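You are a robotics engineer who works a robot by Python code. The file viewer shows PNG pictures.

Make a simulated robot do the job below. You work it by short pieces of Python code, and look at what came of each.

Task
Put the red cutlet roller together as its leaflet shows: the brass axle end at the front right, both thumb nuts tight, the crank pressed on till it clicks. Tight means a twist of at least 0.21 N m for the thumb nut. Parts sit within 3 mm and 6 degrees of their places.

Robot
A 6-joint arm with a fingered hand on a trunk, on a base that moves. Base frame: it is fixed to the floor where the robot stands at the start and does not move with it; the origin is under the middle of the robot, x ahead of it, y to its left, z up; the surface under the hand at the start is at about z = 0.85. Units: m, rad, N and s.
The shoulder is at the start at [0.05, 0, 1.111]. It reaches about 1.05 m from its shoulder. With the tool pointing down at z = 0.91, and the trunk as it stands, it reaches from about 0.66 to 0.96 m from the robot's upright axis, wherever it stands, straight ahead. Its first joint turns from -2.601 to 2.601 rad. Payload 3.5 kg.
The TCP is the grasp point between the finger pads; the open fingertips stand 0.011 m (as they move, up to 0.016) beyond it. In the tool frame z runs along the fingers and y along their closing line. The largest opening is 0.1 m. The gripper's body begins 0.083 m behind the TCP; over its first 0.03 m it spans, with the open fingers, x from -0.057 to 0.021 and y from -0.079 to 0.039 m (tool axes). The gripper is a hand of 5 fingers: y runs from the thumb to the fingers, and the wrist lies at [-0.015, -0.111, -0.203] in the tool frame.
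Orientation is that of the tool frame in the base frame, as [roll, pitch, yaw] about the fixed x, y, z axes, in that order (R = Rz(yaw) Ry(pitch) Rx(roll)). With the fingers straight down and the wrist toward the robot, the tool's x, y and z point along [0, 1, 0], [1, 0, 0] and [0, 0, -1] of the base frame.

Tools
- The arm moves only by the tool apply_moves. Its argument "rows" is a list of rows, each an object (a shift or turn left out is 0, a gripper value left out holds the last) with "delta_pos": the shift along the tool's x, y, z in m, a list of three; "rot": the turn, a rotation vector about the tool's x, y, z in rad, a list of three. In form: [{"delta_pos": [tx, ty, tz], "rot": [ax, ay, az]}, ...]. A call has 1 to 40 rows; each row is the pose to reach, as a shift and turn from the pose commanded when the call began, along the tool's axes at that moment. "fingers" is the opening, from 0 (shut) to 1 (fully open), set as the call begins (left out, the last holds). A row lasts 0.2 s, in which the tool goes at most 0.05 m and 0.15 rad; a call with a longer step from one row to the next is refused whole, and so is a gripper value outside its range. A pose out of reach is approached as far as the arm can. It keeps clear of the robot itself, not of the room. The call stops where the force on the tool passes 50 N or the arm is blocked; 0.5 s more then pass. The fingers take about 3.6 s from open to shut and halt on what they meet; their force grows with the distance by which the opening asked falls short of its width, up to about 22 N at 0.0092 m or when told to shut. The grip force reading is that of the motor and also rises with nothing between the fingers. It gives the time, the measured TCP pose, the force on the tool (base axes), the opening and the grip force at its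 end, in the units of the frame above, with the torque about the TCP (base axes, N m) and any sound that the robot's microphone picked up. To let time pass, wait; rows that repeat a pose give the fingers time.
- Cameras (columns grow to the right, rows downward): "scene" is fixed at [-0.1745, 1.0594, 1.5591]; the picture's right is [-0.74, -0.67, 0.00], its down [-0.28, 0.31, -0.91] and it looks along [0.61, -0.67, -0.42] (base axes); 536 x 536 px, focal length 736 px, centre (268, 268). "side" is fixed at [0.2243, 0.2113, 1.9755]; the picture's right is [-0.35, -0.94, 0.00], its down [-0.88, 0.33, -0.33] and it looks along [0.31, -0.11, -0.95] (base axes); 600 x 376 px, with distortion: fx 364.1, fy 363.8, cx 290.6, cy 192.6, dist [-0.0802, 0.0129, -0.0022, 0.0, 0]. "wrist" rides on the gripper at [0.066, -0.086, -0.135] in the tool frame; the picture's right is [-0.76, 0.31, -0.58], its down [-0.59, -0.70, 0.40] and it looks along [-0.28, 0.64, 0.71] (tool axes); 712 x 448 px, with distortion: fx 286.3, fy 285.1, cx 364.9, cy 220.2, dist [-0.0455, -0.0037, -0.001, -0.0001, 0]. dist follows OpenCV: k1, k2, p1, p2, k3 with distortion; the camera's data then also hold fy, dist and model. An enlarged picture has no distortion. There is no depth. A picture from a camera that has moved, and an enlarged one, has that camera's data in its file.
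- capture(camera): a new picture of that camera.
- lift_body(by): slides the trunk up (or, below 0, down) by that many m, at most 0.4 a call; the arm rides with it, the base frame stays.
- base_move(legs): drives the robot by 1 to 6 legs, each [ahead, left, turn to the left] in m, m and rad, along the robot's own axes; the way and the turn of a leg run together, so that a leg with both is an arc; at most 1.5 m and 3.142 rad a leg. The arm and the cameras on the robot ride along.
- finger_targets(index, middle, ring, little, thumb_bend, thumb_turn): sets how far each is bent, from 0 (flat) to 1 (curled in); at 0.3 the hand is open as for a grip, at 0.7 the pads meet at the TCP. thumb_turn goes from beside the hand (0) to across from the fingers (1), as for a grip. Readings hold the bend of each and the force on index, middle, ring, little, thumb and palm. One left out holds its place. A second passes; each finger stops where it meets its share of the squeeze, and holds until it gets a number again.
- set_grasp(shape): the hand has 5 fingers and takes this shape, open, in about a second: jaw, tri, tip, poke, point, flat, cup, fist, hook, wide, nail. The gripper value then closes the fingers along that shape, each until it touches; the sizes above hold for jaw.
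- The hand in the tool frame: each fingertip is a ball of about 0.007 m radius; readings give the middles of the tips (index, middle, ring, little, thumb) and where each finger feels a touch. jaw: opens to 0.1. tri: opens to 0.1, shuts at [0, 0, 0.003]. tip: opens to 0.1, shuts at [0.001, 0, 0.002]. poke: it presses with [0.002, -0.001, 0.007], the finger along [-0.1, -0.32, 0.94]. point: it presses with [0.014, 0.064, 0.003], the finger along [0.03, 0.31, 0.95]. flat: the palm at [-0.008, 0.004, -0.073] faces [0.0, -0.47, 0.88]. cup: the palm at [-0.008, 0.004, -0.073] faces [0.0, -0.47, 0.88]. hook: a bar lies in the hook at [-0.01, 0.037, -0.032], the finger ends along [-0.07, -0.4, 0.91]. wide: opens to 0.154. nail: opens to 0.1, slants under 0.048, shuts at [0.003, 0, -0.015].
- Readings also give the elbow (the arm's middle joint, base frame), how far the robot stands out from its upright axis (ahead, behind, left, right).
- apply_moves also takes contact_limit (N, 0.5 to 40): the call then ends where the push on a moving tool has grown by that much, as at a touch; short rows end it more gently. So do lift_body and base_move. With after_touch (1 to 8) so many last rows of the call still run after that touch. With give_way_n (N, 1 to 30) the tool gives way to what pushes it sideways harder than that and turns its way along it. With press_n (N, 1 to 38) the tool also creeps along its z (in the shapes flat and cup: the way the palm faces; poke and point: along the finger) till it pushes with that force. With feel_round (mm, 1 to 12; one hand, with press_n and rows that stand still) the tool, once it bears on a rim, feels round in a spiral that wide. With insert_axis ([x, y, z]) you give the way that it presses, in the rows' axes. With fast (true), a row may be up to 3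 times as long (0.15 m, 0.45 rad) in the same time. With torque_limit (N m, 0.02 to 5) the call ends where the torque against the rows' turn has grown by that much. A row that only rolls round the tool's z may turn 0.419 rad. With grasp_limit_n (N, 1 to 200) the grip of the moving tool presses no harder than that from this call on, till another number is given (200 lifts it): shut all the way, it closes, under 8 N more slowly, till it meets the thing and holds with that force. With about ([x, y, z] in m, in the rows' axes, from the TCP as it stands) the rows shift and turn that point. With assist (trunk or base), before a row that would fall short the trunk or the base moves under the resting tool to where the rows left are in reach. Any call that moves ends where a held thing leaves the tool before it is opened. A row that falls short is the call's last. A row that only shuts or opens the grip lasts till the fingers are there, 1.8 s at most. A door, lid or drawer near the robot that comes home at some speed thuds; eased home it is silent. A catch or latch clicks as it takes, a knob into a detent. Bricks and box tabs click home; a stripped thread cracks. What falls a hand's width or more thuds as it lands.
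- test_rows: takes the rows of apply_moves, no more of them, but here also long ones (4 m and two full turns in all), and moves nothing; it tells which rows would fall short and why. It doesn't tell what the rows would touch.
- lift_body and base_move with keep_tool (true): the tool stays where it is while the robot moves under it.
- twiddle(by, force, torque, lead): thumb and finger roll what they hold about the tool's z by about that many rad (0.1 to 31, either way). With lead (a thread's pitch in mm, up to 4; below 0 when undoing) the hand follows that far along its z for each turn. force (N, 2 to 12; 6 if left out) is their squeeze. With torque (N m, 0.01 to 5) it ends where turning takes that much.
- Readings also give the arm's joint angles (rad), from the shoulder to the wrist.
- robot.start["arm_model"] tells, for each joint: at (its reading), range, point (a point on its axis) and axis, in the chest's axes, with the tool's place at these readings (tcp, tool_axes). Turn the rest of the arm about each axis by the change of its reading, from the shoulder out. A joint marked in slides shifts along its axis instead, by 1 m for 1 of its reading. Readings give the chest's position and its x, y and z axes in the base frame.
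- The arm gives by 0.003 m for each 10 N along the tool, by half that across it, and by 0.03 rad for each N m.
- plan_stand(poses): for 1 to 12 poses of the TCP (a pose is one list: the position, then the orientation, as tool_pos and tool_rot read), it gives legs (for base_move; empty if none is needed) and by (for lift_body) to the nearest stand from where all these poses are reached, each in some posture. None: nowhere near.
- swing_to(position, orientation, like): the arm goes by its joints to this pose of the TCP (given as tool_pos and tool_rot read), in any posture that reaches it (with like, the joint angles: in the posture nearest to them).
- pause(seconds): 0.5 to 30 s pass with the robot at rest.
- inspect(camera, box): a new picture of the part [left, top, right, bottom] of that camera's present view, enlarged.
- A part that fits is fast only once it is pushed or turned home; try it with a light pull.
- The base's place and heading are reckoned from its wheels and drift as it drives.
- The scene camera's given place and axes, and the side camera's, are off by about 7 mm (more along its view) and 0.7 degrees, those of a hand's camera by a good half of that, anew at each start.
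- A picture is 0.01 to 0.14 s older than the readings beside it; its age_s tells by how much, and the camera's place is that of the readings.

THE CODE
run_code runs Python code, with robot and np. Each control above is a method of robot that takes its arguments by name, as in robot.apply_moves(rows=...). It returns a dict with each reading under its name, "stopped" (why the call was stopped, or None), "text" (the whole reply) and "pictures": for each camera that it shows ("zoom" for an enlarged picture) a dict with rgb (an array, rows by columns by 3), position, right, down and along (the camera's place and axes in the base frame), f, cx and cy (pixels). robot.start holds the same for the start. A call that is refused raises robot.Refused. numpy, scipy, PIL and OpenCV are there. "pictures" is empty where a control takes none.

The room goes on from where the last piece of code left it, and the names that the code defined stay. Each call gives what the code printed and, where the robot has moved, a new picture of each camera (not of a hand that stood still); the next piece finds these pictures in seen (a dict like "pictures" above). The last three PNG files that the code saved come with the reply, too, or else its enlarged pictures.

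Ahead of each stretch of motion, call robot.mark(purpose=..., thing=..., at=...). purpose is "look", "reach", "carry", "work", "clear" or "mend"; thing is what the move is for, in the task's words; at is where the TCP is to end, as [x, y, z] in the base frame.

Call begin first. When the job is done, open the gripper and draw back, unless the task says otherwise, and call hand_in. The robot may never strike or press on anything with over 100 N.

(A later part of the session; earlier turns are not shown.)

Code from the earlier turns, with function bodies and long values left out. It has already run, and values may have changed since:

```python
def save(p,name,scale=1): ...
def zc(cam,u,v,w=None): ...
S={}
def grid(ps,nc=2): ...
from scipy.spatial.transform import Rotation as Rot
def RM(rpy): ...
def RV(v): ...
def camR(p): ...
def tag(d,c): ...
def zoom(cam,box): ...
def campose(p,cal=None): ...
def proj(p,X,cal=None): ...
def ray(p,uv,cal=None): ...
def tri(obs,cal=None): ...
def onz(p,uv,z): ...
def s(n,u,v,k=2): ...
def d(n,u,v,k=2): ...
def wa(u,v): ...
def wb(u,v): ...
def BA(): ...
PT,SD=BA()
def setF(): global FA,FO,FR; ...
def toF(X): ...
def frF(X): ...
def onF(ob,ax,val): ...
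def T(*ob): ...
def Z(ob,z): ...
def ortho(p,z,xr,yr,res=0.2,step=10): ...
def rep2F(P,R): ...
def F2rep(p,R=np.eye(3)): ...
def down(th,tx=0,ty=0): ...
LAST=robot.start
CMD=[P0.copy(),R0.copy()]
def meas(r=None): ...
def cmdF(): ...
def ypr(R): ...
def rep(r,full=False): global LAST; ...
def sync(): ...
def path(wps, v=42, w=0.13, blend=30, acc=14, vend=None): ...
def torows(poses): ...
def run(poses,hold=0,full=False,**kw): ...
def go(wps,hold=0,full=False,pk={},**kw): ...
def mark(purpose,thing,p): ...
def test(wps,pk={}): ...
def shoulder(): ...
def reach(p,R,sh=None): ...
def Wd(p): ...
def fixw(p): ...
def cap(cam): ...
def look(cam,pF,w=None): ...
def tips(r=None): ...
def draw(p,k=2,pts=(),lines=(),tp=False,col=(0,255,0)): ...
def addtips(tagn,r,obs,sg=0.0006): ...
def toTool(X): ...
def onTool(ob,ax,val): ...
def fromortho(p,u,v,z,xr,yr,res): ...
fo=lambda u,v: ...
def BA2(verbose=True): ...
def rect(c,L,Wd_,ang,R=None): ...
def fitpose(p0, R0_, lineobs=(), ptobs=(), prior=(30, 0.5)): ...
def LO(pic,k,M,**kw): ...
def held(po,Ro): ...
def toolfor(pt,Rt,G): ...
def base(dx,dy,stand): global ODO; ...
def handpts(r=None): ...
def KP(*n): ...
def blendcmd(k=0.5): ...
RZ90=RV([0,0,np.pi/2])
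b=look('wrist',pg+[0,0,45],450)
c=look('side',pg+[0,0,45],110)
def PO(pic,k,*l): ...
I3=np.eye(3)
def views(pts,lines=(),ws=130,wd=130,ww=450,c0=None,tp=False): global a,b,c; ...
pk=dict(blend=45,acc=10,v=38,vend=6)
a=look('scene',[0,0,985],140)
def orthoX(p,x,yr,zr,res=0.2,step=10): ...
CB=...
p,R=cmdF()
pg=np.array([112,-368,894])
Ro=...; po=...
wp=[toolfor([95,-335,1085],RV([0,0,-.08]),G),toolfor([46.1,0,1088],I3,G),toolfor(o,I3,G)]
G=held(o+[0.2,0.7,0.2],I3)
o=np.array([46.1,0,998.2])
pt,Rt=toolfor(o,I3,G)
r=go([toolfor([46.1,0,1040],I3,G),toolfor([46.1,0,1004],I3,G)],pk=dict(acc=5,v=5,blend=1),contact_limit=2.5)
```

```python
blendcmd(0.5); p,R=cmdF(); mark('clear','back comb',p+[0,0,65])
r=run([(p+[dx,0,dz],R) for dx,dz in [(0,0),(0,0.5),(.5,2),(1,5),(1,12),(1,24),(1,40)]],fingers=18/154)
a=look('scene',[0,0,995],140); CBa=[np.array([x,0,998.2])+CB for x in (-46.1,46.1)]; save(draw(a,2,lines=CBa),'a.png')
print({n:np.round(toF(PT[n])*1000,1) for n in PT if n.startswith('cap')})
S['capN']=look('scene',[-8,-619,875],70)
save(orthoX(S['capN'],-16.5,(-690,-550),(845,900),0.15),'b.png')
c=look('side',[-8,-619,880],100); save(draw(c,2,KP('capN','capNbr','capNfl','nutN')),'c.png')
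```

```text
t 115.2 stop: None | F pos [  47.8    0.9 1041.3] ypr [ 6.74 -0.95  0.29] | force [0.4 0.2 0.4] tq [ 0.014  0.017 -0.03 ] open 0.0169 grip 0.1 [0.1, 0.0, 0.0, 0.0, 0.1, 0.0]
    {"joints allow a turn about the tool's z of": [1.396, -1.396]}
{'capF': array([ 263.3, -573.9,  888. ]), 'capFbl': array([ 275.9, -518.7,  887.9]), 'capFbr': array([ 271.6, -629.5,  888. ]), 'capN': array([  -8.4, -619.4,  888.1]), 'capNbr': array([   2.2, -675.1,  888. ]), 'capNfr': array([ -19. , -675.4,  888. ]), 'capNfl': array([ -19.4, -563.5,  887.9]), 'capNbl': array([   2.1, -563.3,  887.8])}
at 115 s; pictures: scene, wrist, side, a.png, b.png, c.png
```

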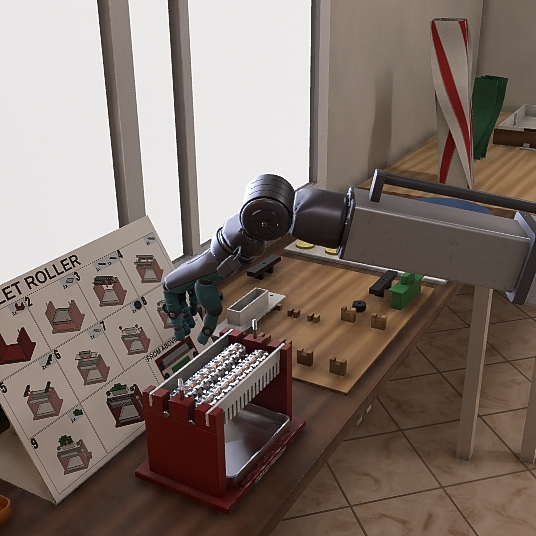

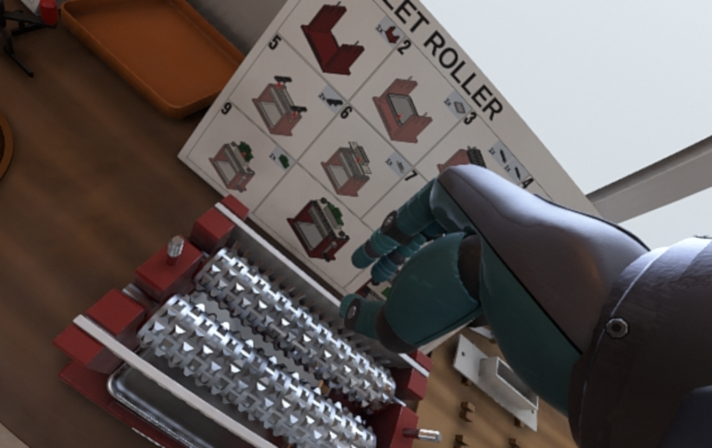

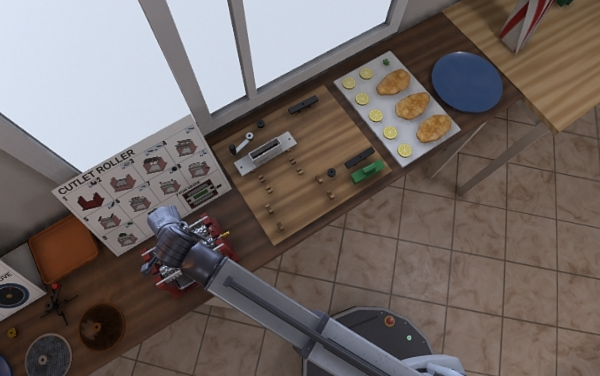

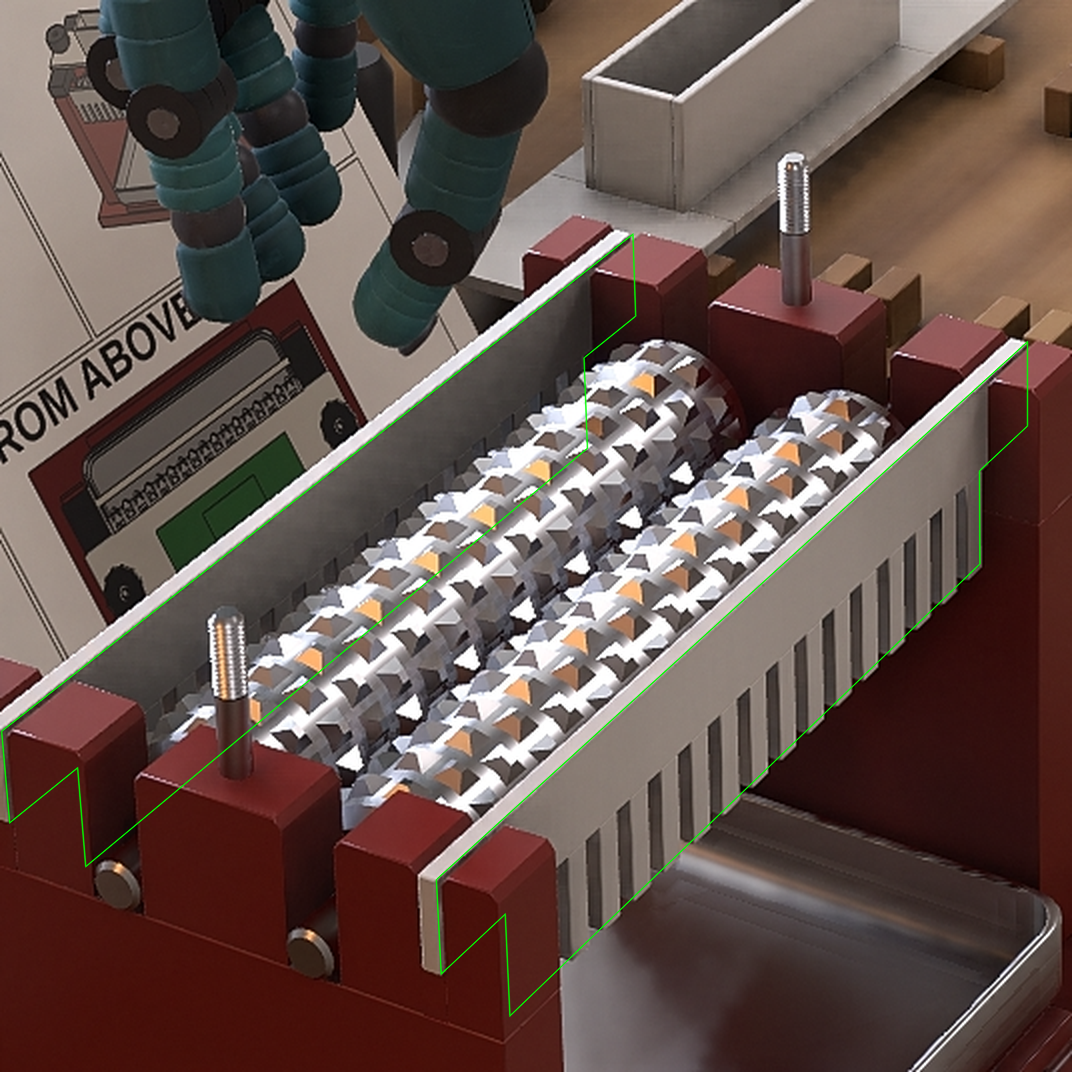

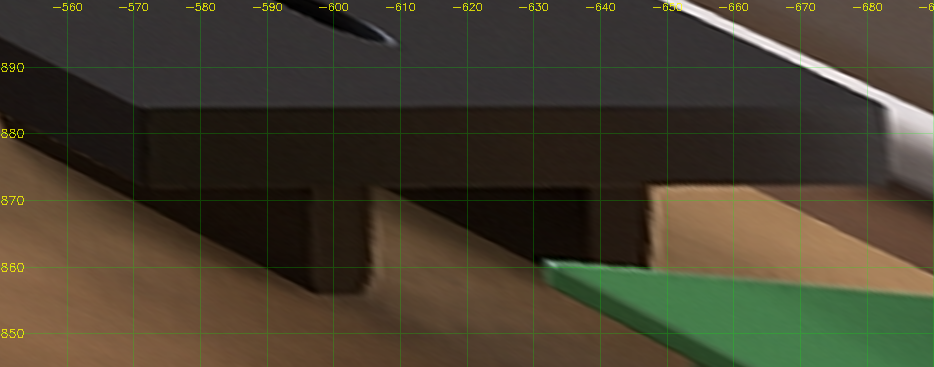

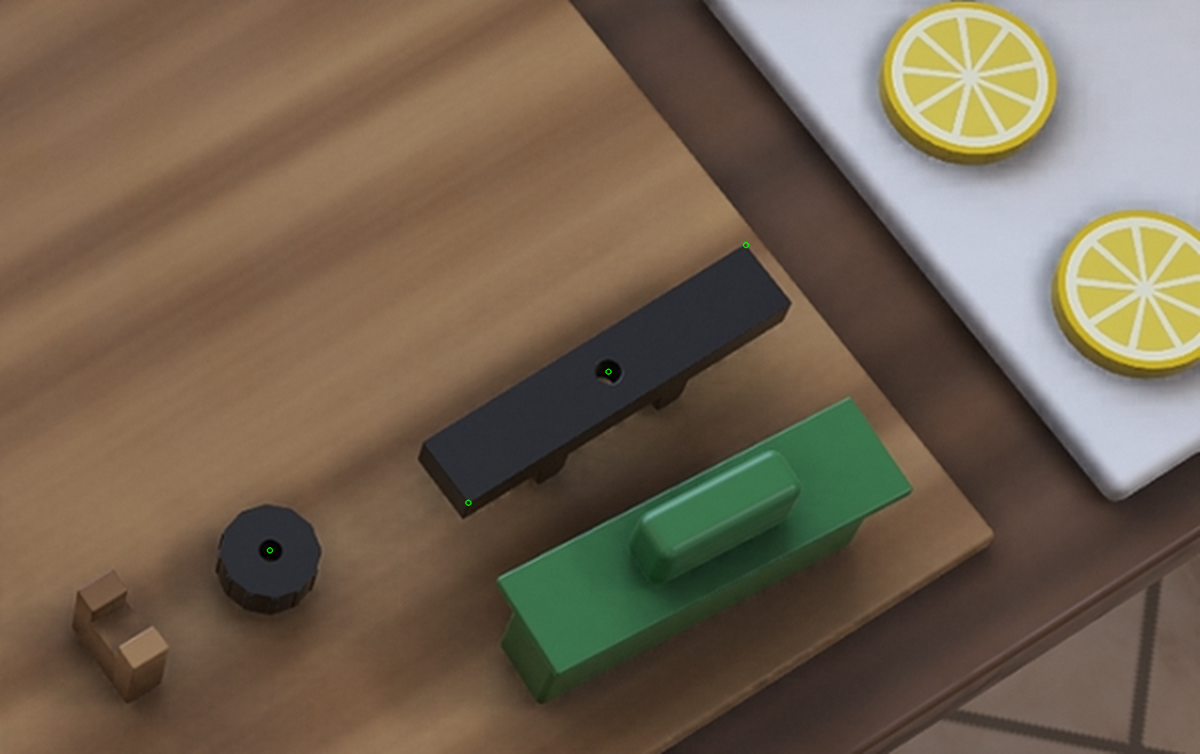

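```python
blendcmd(0.5); p,R=cmdF()
pg=np.array([-5.8,-622,885.2]); Rg=down(0,8); mark('reach','left cap',pg)
r=go([(p+[0,-10,28],None),([30,-230,1066],down(3,3)),(pg+[3,0,100],Rg),(pg+[0,0,27],None)],fingers=31/154,pk=dict(blend=50,vend=7)); blendcmd(0.6); print(r['fingertips'],tips())
a=look('scene',pg+[0,0,20],80); b=look('wrist',pg,350)
kp=KP('capN','capNbl','capNfl','gbl','gfl','nutN')
save(draw(a,2,kp,tp=True),'a.png'); save(draw(b,1.5,kp,tp=True),'b.png'); c=look('side',handpts()['pA'],100); save(draw(c,2,handpts().values()),'c.png'); print(cmdF()[0])
```

```text
t 120.5 stop: None | F pos [  -3.3 -621.6  912.5] ypr [0.01 7.6  0.23] | force [ 0.3  0.8 -0.6] tq [ 0.029 -0.006 -0.01 ] open 0.033 grip 0.1 [0.0, 0.0, 0.0, 0.0, 0.0, 0.0]
    {"joints allow a turn about the tool's z of": [2.443, -0.698]}
[[0.0061, 0.024, 0.0036], [-0.0112, 0.0229, 0.0029], [-0.0288, 0.0227, 0.0002], [-0.0432, 0.0239, -0.0112], [0.0001, -0.0236, 0.0025]] [[  20.0295 -615.4506  905.7831]
 [  19.0255 -632.7535  906.5532]
 [  19.1778 -650.3642  909.1855]
 [  21.8692 -664.8096  920.2691]
 [ -27.0094 -621.4631  913.1424]]
[  -4.2917 -621.7415  912.38  ]
at 120 s; pictures: scene, wrist, side, a.png, b.png, c.png
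```

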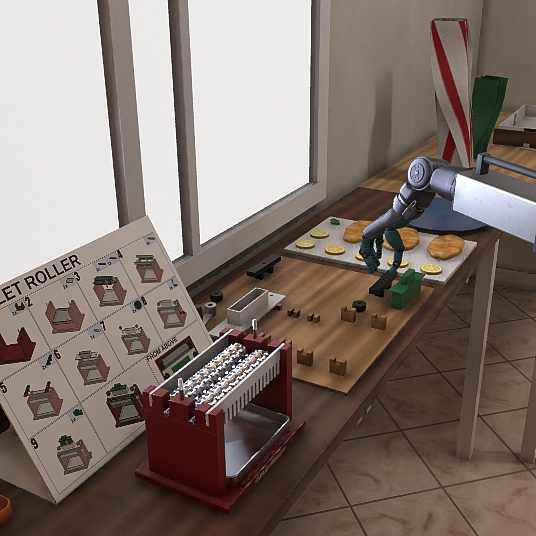

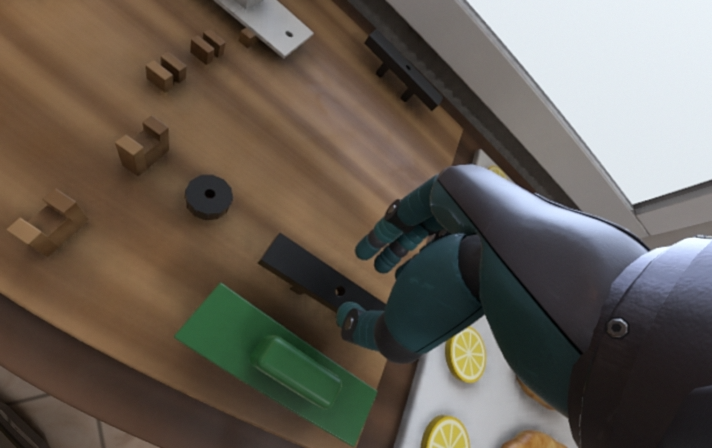

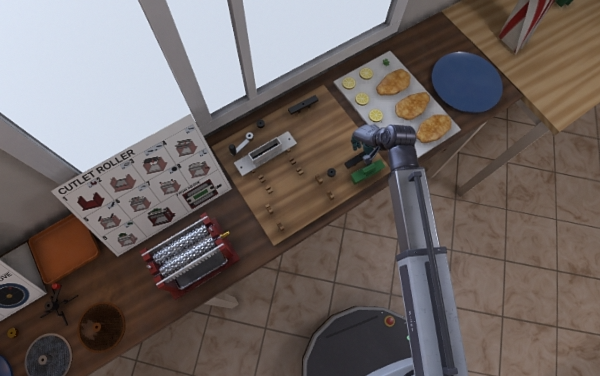

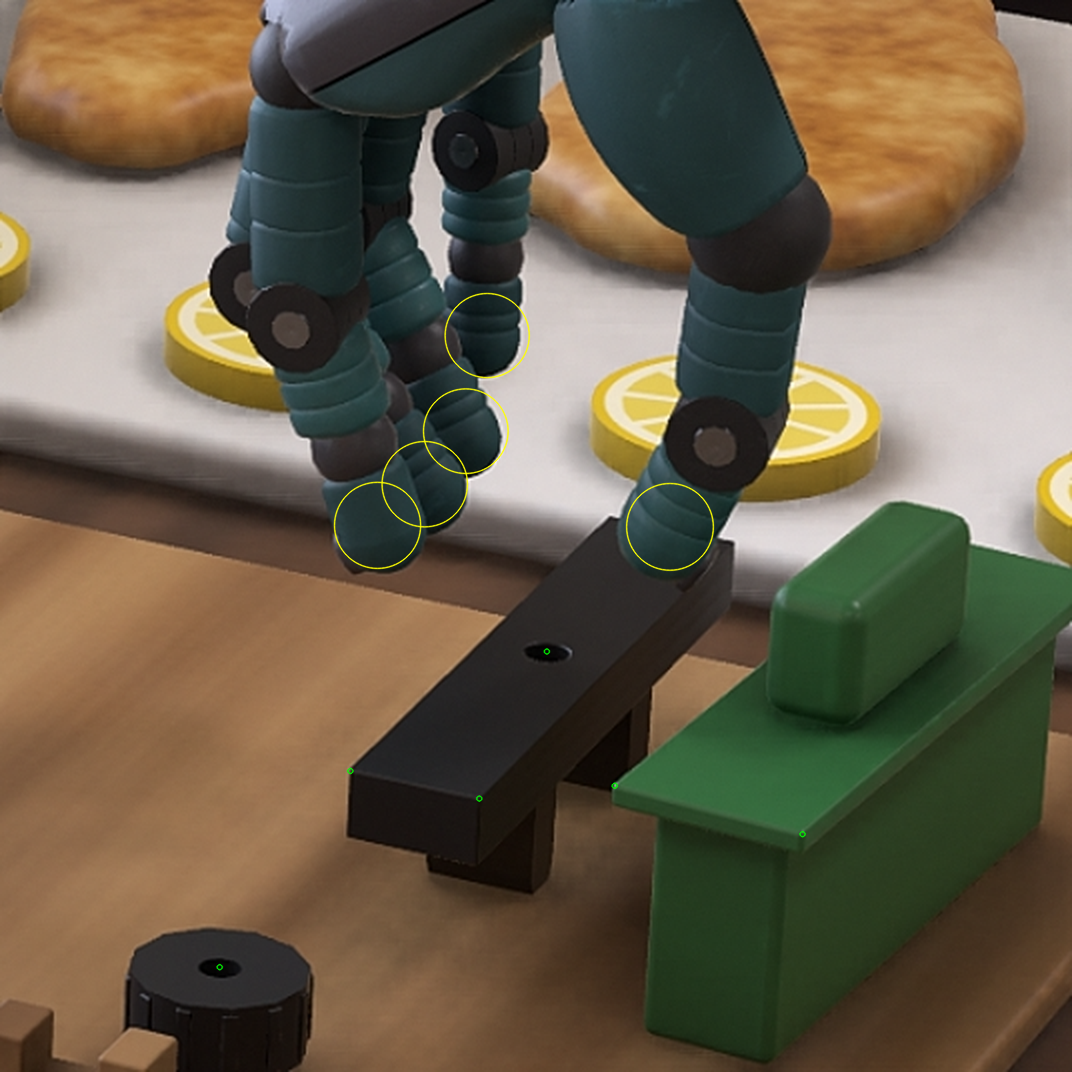

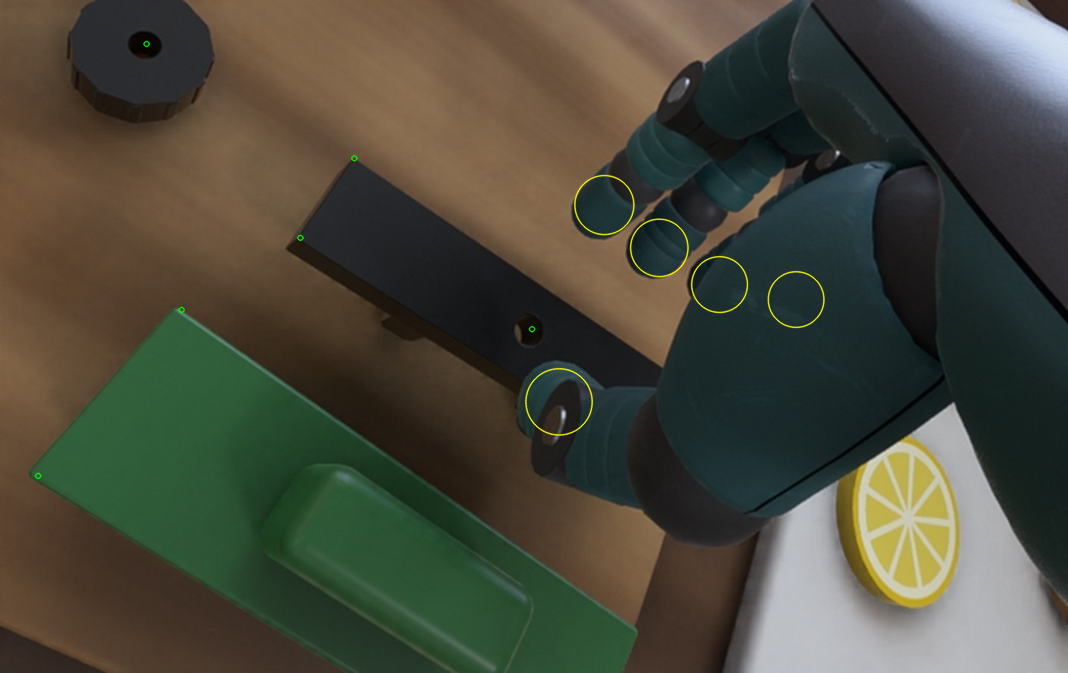

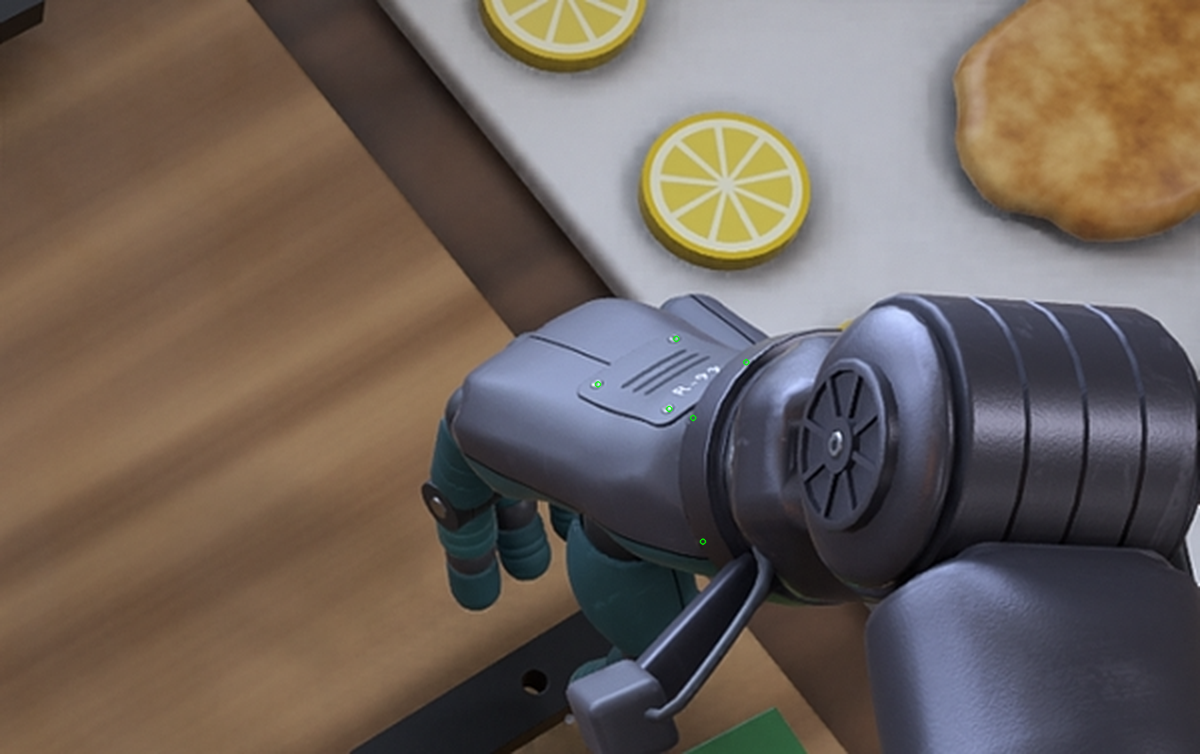

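```python
def syncp(k=0.9): CMD[0]=CMD[0]+k*(np.array(LAST['tool_pos'])-CMD[0])
syncp(1)
r=go([(pg+[0,0,19],Rg),(pg,None)],pk=dict(acc=5,v=9,blend=4,vend=5))
assert not r['stopped'] and max(r['finger forces'])<2
r=run([cmdF()],fingers=0,grasp_limit_n=10); print(r['fingertips'])
if r['grasp_force']>5:
    mark('carry','left cap',[3,95,1008])
    r=go([(pg+[3,0,60],None)],pk=dict(acc=8,vend=14)); print(r['fingertips'])
CP=dict(bl=[10.7,56,0],fl=[-10.7,56,0],br=[10.7,-56,0],fr=[-10.7,-56,0],h=[0,0,0],bl2=[10.7,56,-12],fl2=[-10.7,56,-12],fr2=[-10.7,-56,-12],br2=[10.7,-56,-12]); CP={k:np.array(v,float) for k,v in CP.items()}
CPL=np.array([CP[k] for k in ['bl','fl','fr','br','bl']])
o=np.array([-5.4,-619.4,948]); views([o],[o+CPL],ws=90,wd=100,ww=350)
```

```text
t 121.6 stop: None | F pos [  -6.6 -622.8  885. ] ypr [ 0.02  7.94 -0.12] | force [ 0.2  0.4 -0.2] tq [ 0.015 -0.024  0.03 ] open 0.033 grip 0.1 [0.0, 0.0, 0.1, 0.0, 0.1, 0.1]
    {"joints allow a turn about the tool's z of": [2.443, -0.698]}
t 123.3 stop: None | F pos [  -6.5 -622.9  885.5] ypr [ 0.02  7.94 -0.12] | force [-1.2 -0.2  0.6] tq [-0.022 -0.006  0.   ] open 0.0203 grip 10.4 [4.8, 2.5, 1.6, 0.1, 8.9, 0.1]
    {'mean force': [-0.06, 0.04, 0.02], 'touch': [[0.0053, 0.0127, 0.0033], [-0.0099, 0.0112, 0.004], [-0.0268, 0.0082, 0.0011], None, [0.0005, -0.0101, 0.0022]], "joints allow a turn about the tool's z of": [2.443, -0.698]}
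[[0.0061, 0.0183, 0.0042], [-0.0108, 0.0157, 0.0036], [-0.0265, 0.0127, -0.0003], [-0.0428, 0.0146, -0.011], [0.0008, -0.0159, 0.002]]
t 124.5 stop: None | F pos [  -4.8 -621.8  943.7] ypr [ 0.02  7.94 -0.12] | force [-0.2 -0.4 -0.2] tq [ 0.008 -0.012 -0.01 ] open 0.0191 grip 9.4 [4.5, 2.3, 2.0, 0.0, 8.6, 0.0]
    {'touch': [[0.0067, 0.0132, 0.0034], [-0.0109, 0.0098, 0.0032], [-0.0259, 0.008, 0.0004], None, [-0.0003, -0.0105, 0.0023]], "joints allow a turn about the tool's z of": [2.269, -0.524]}
[[0.0061, 0.0183, 0.0042], [-0.0108, 0.0157, 0.0036], [-0.0265, 0.0127, -0.0003], [-0.0428, 0.0146, -0.011], [0.0014, -0.0164, 0.0023]]
at 125 s; pictures: scene, wrist, side, a.png, b.png, c.png
```

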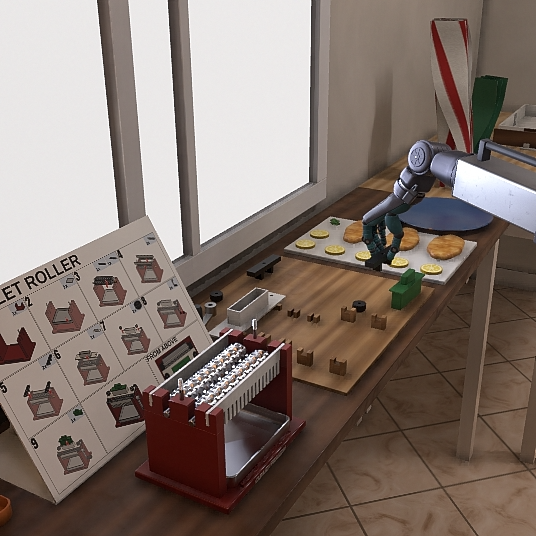

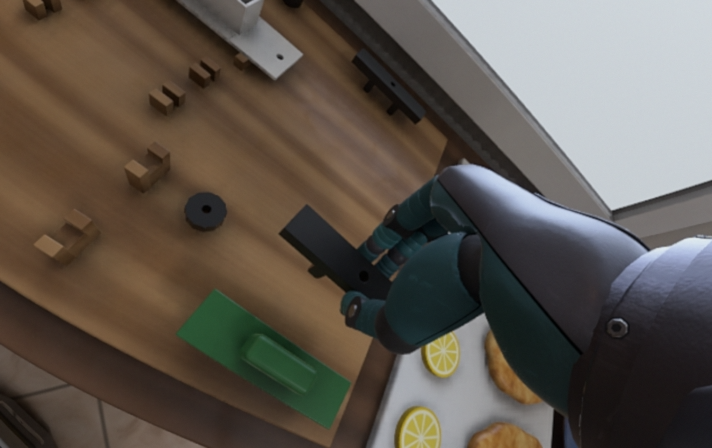

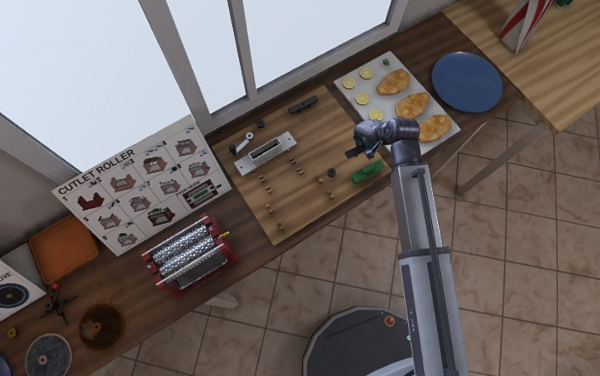

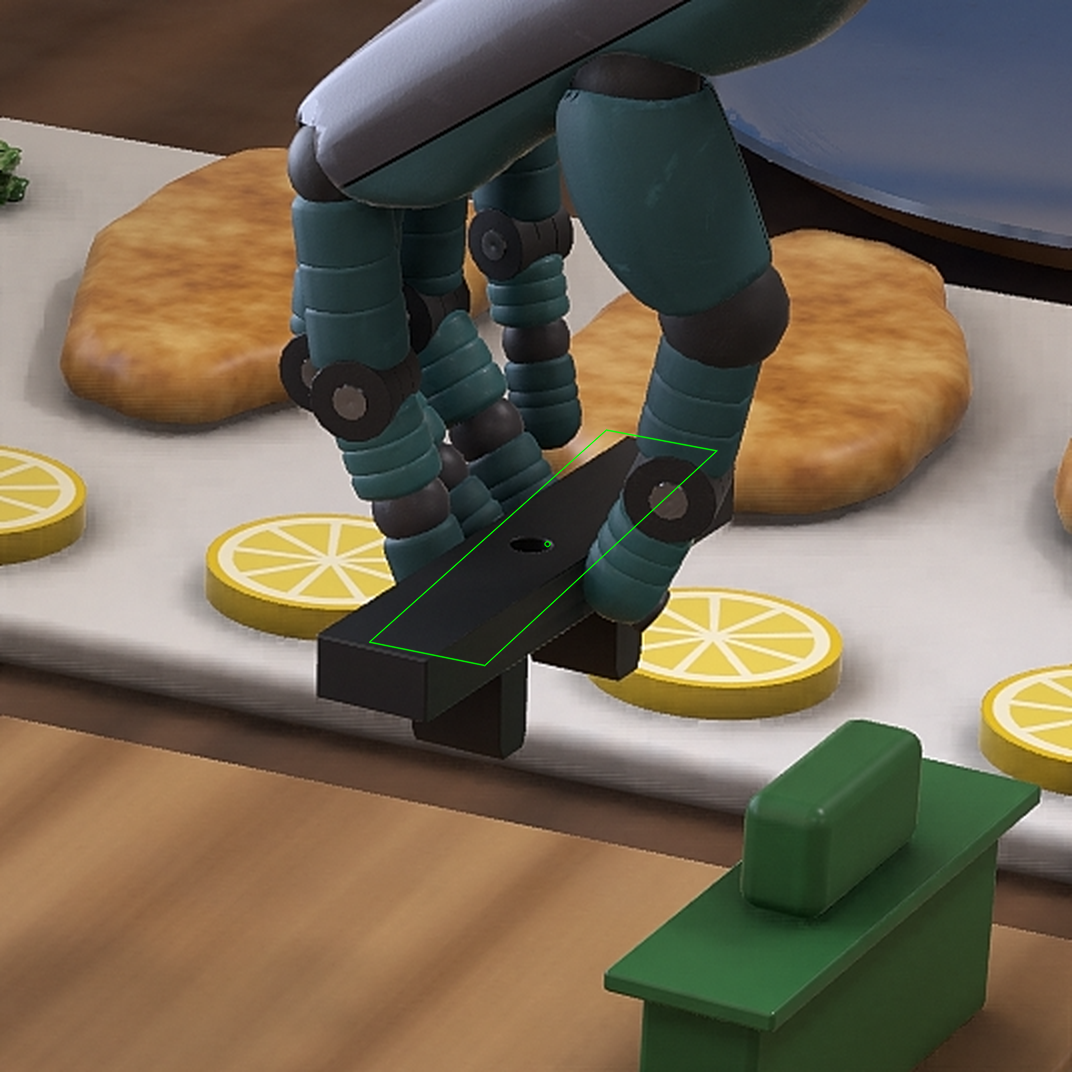

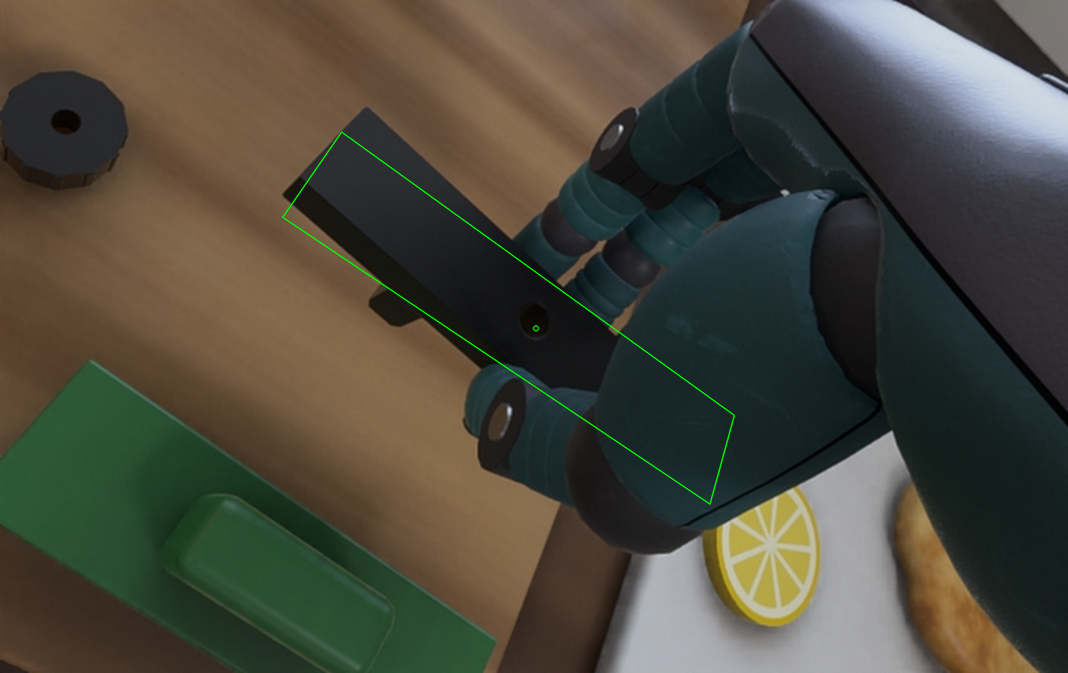

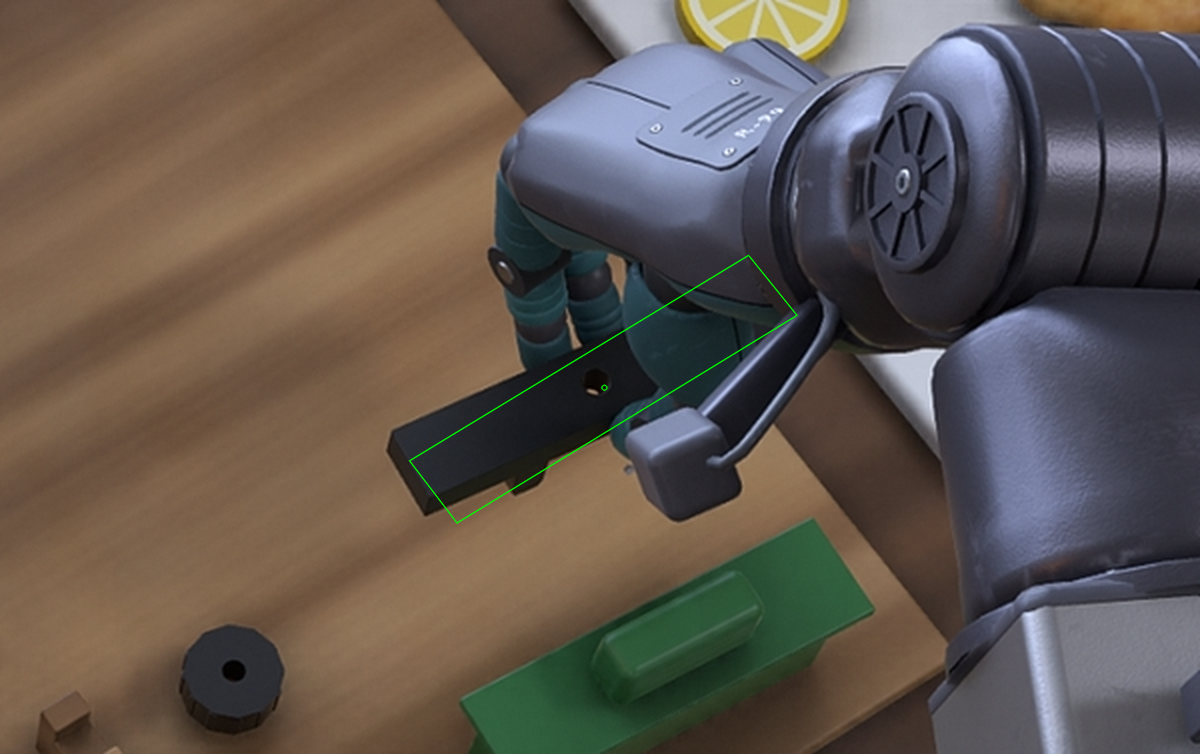

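```python
po,Ro=fitpose(o,I3,[],PO(a,2,((319,637),CP['bl']),((428,659),CP['fl']),((317,697),CP['bl2']),((425,722),CP['fl2']),((531,544),CP['h']),((634,436),CP['br']))+PO(c,2,((393,431),CP['bl']),((434,496),CP['fl']),((426,516),CP['fl2']),((596,381),CP['h']))+PO(b,1.5,((367,107),CP['bl']),((301,179),CP['fl']),((535,320),CP['h'])))
syncp(); blendcmd(0.4); G=held(po,Ro); o=np.array([0,95.2,1047])
wp=[toolfor([0,-480,1075],RV([0,0,.35]),G),toolfor([0,95.2,1082],RZ90,G),toolfor(o,RZ90,G)]
t=robot.test_rows(rows=torows(path(wp,**pk)))['text']; print(t,reach(*wp[1])); assert t.startswith('every')
r=go(wp,pk=pk); syncp(); blendcmd(0.4); print(r['fingertips'])
views([o],[o+CPL@RZ90.T],ws=100,wd=100,ww=330)
```

```text
pose [  -2.6 -619.4  947.4] rpy [-0.4   1.94 -7.63] sd [0.1 0.2 0.2] [0.15 0.58 0.15] res [ 0.3 -1.2 -0.5  0.3  1.   0.5  0.5  0.7  0.9  0.2 -0.8  0.  -0.3 -0.2 -1.6 -0.  -0.3 -0.   0.9 -0.   0.8 -0.5  1.  -1.   0.7 -0.4]
would fall short: row 20, 21, 22, 23, 24, 25, 26 (row 20: the arm would meet the robot's body; short by 0.037 m and 0.07 rad; the last pose is in reach with the trunk moved by 0.1 m; with assist the robot looks for a place from which the rows are in reach)
fingertips at the last pose, as now bent (base frame): [[0.465, 0.535, 1.037], [0.481, 0.539, 1.038], [0.497, 0.542, 1.041], [0.511, 0.551, 1.052], [0.481, 0.505, 1.042]] (793, 92)
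Traceback (most recent call last):
  File "code57", line 5, in <module>
    t=robot.test_rows(rows=torows(path(wp,**pk)))['text']; print(t,reach(*wp[1])); assert t.startswith('every')
                                                                                          ~~~~~~~~~~~~^^^^^^^^^
AssertionError
at 125 s; pictures: scene, wrist, side
```

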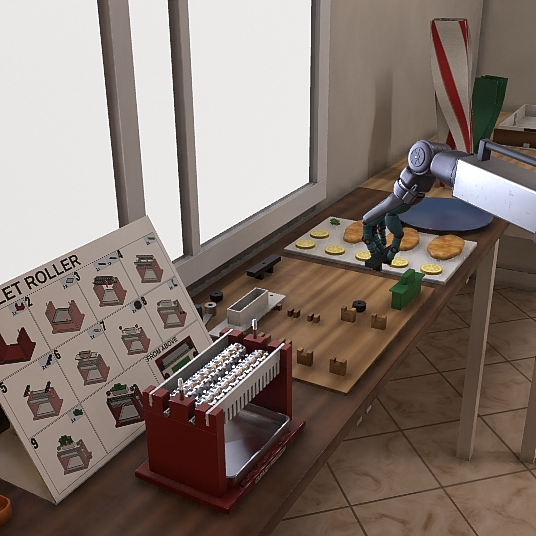

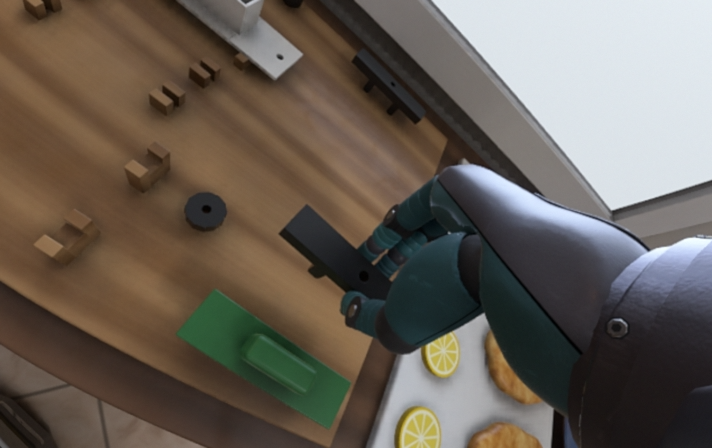

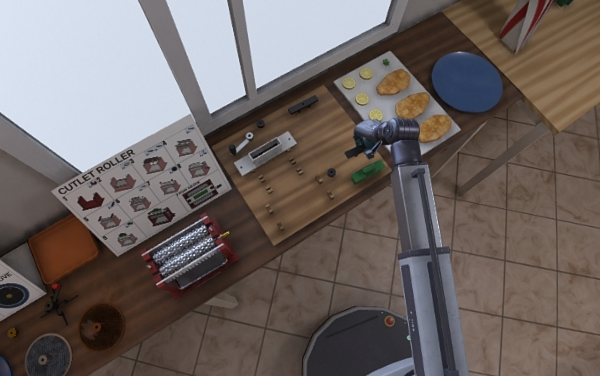

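```python
RZm=RV([0,0,-np.pi/2])
def tst(wp,pk=pk):
    t=robot.test_rows(rows=torows(path(wp,**pk)))['text'].split('\n')[0]; print(t,[reach(*w) for w in wp if w[1] is not None]); return t.startswith('every')
for y in (-95.2,95.2):
  for Rz,s_ in ((RZm,-1),(RZ90,1)):
    print(y,s_); tst([toolfor([0,-480,1070],RV([0,0,.35*s_]),G),toolfor([0,y,1074],Rz,G),toolfor([0,y,1047],Rz,G)])
def pose6(p,R):
    P,Rw=F2rep(p,R); return [float(x) for x in np.r_[P,Rot.from_matrix(Rw).as_euler('xyz')]]
for nm,ps in dict(Lplus=[toolfor([0,95.2,z],RZ90,G) for z in (1072,1011)],Lminus=[toolfor([0,95.2,z],RZm,G) for z in (1072,1011)],L0=[([0,95,z],down(97)) for z in (1070,1008)]+[([263,-574,885],down(-2))],crank100=[([262,-354,z],down(100)) for z in (875,930)],crank70=[([262,-354,z],down(70)) for z in (875,930)]).items():
    print(nm,robot.plan_stand(poses=[pose6(*q) for q in ps])['text'])
```

```text
-95.2 -1
every row is in reach [(618, 75), (733, 111), (727, 109)]
-95.2 1
would fall short: row 12, 13, 14, 15, 16, 17, 18, 19, 20 (row 12: the arm would meet the robot's body; short by 0.038 m and 0.122 rad; no clear posture reaches the last pose from here; it does with the base 0.212 m ahead and -0.212 to the left; it does with the tool turned by [0.244, -0.105, 0.017] rad about the base axes; with assist the robot looks for a place from which the rows are in reach) [(654, 83), (732, 100), (726, 98)]
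95.2 -1
would fall short: row 22, 23, 24, 25 (row 22: joint 3, 5 at its end (1 is at the shoulder); short by 0.012 m and 0.017 rad; the last pose is in reach with the trunk moved by 0.1 m; with assist the robot looks for a place from which the rows are in reach) [(618, 75), (833, 116), (828, 114)]
95.2 1
would fall short: row 19, 20, 21, 22, 23, 24, 25 (row 19: the arm would meet the robot's body; short by 0.019 m and 0.035 rad; the last pose is in reach with the trunk moved by 0.1 m; with assist the robot looks for a place from which the rows are in reach) [(654, 83), (791, 92), (786, 90)]
Lplus legs: [[0.15, 0.075, 0.0]]
by: 0.1
Lminus legs: [[0.075, 0.15, 0.0]]
by: 0.1
L0 legs: [[0.225, 0.0, 0.0]]
by: 0.0
crank100 legs: [[0.375, 0.075, 0.0]]
by: 0.0
crank70 legs: [[0.3, 0.0, 0.0]]
by: 0.0
at 125 s; pictures: scene, wrist, side
```

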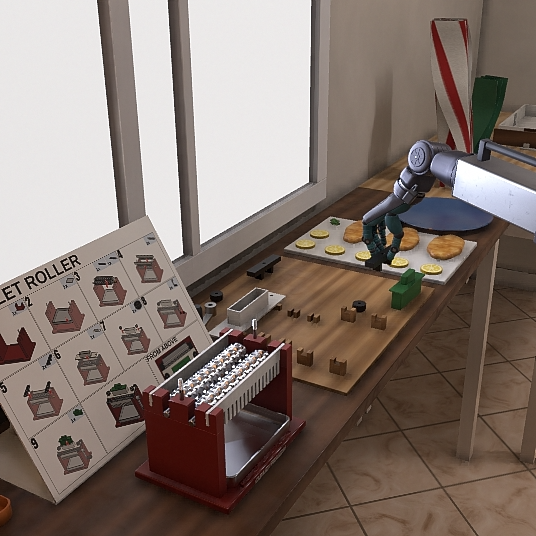

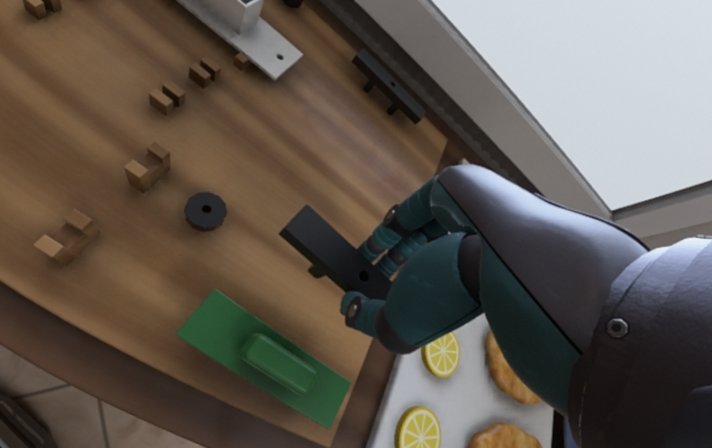

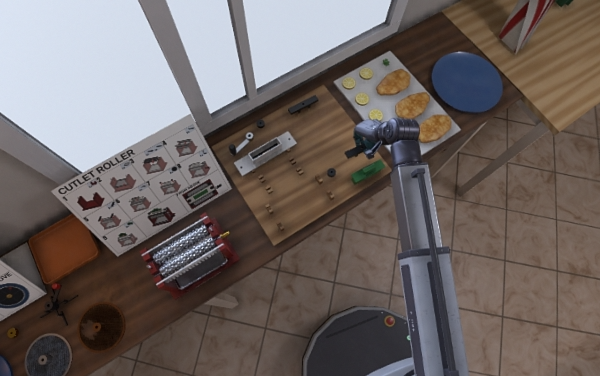

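```python
o=np.array([0,-95.2,1047]); mark('carry','right cap',toolfor([0,-95.2,1011],RZm,G)[0])
r=go([toolfor([0,-480,1070],RV([0,0,-.35]),G),toolfor([0,-95.2,1078],RZm,G),toolfor(o,RZm,G)],pk=dict(pk,blend=40)); syncp(); blendcmd(0.4); print(r['fingertips'])
views([o],[o+CPL@RZm.T],ws=100,wd=100,ww=330)
```

```text
t 129.7 stop: None | F pos [  -2.1  -94.1 1044.1] ypr [-82.27   5.88   0.23] | force [-0.4 -0.7  0.1] tq [-0.017  0.014 -0.01 ] open 0.0204 grip 9.7 [4.2, 2.7, 2.2, 0.0, 9.2, 0.0]
    {'touch': [[0.0072, 0.0118, 0.0038], [-0.0098, 0.0109, 0.0039], [-0.0263, 0.0092, 0.0014], None, [-0.0014, -0.0109, 0.0015]], "joints allow a turn about the tool's z of": [0.175, -2.793]}
[[0.0066, 0.0168, 0.0024], [-0.0097, 0.0157, 0.0021], [-0.0282, 0.0147, 0.0015], [-0.0428, 0.0146, -0.011], [0.0, -0.0152, 0.0032]]
at 130 s; pictures: scene, wrist, side, a.png, b.png, c.png
```

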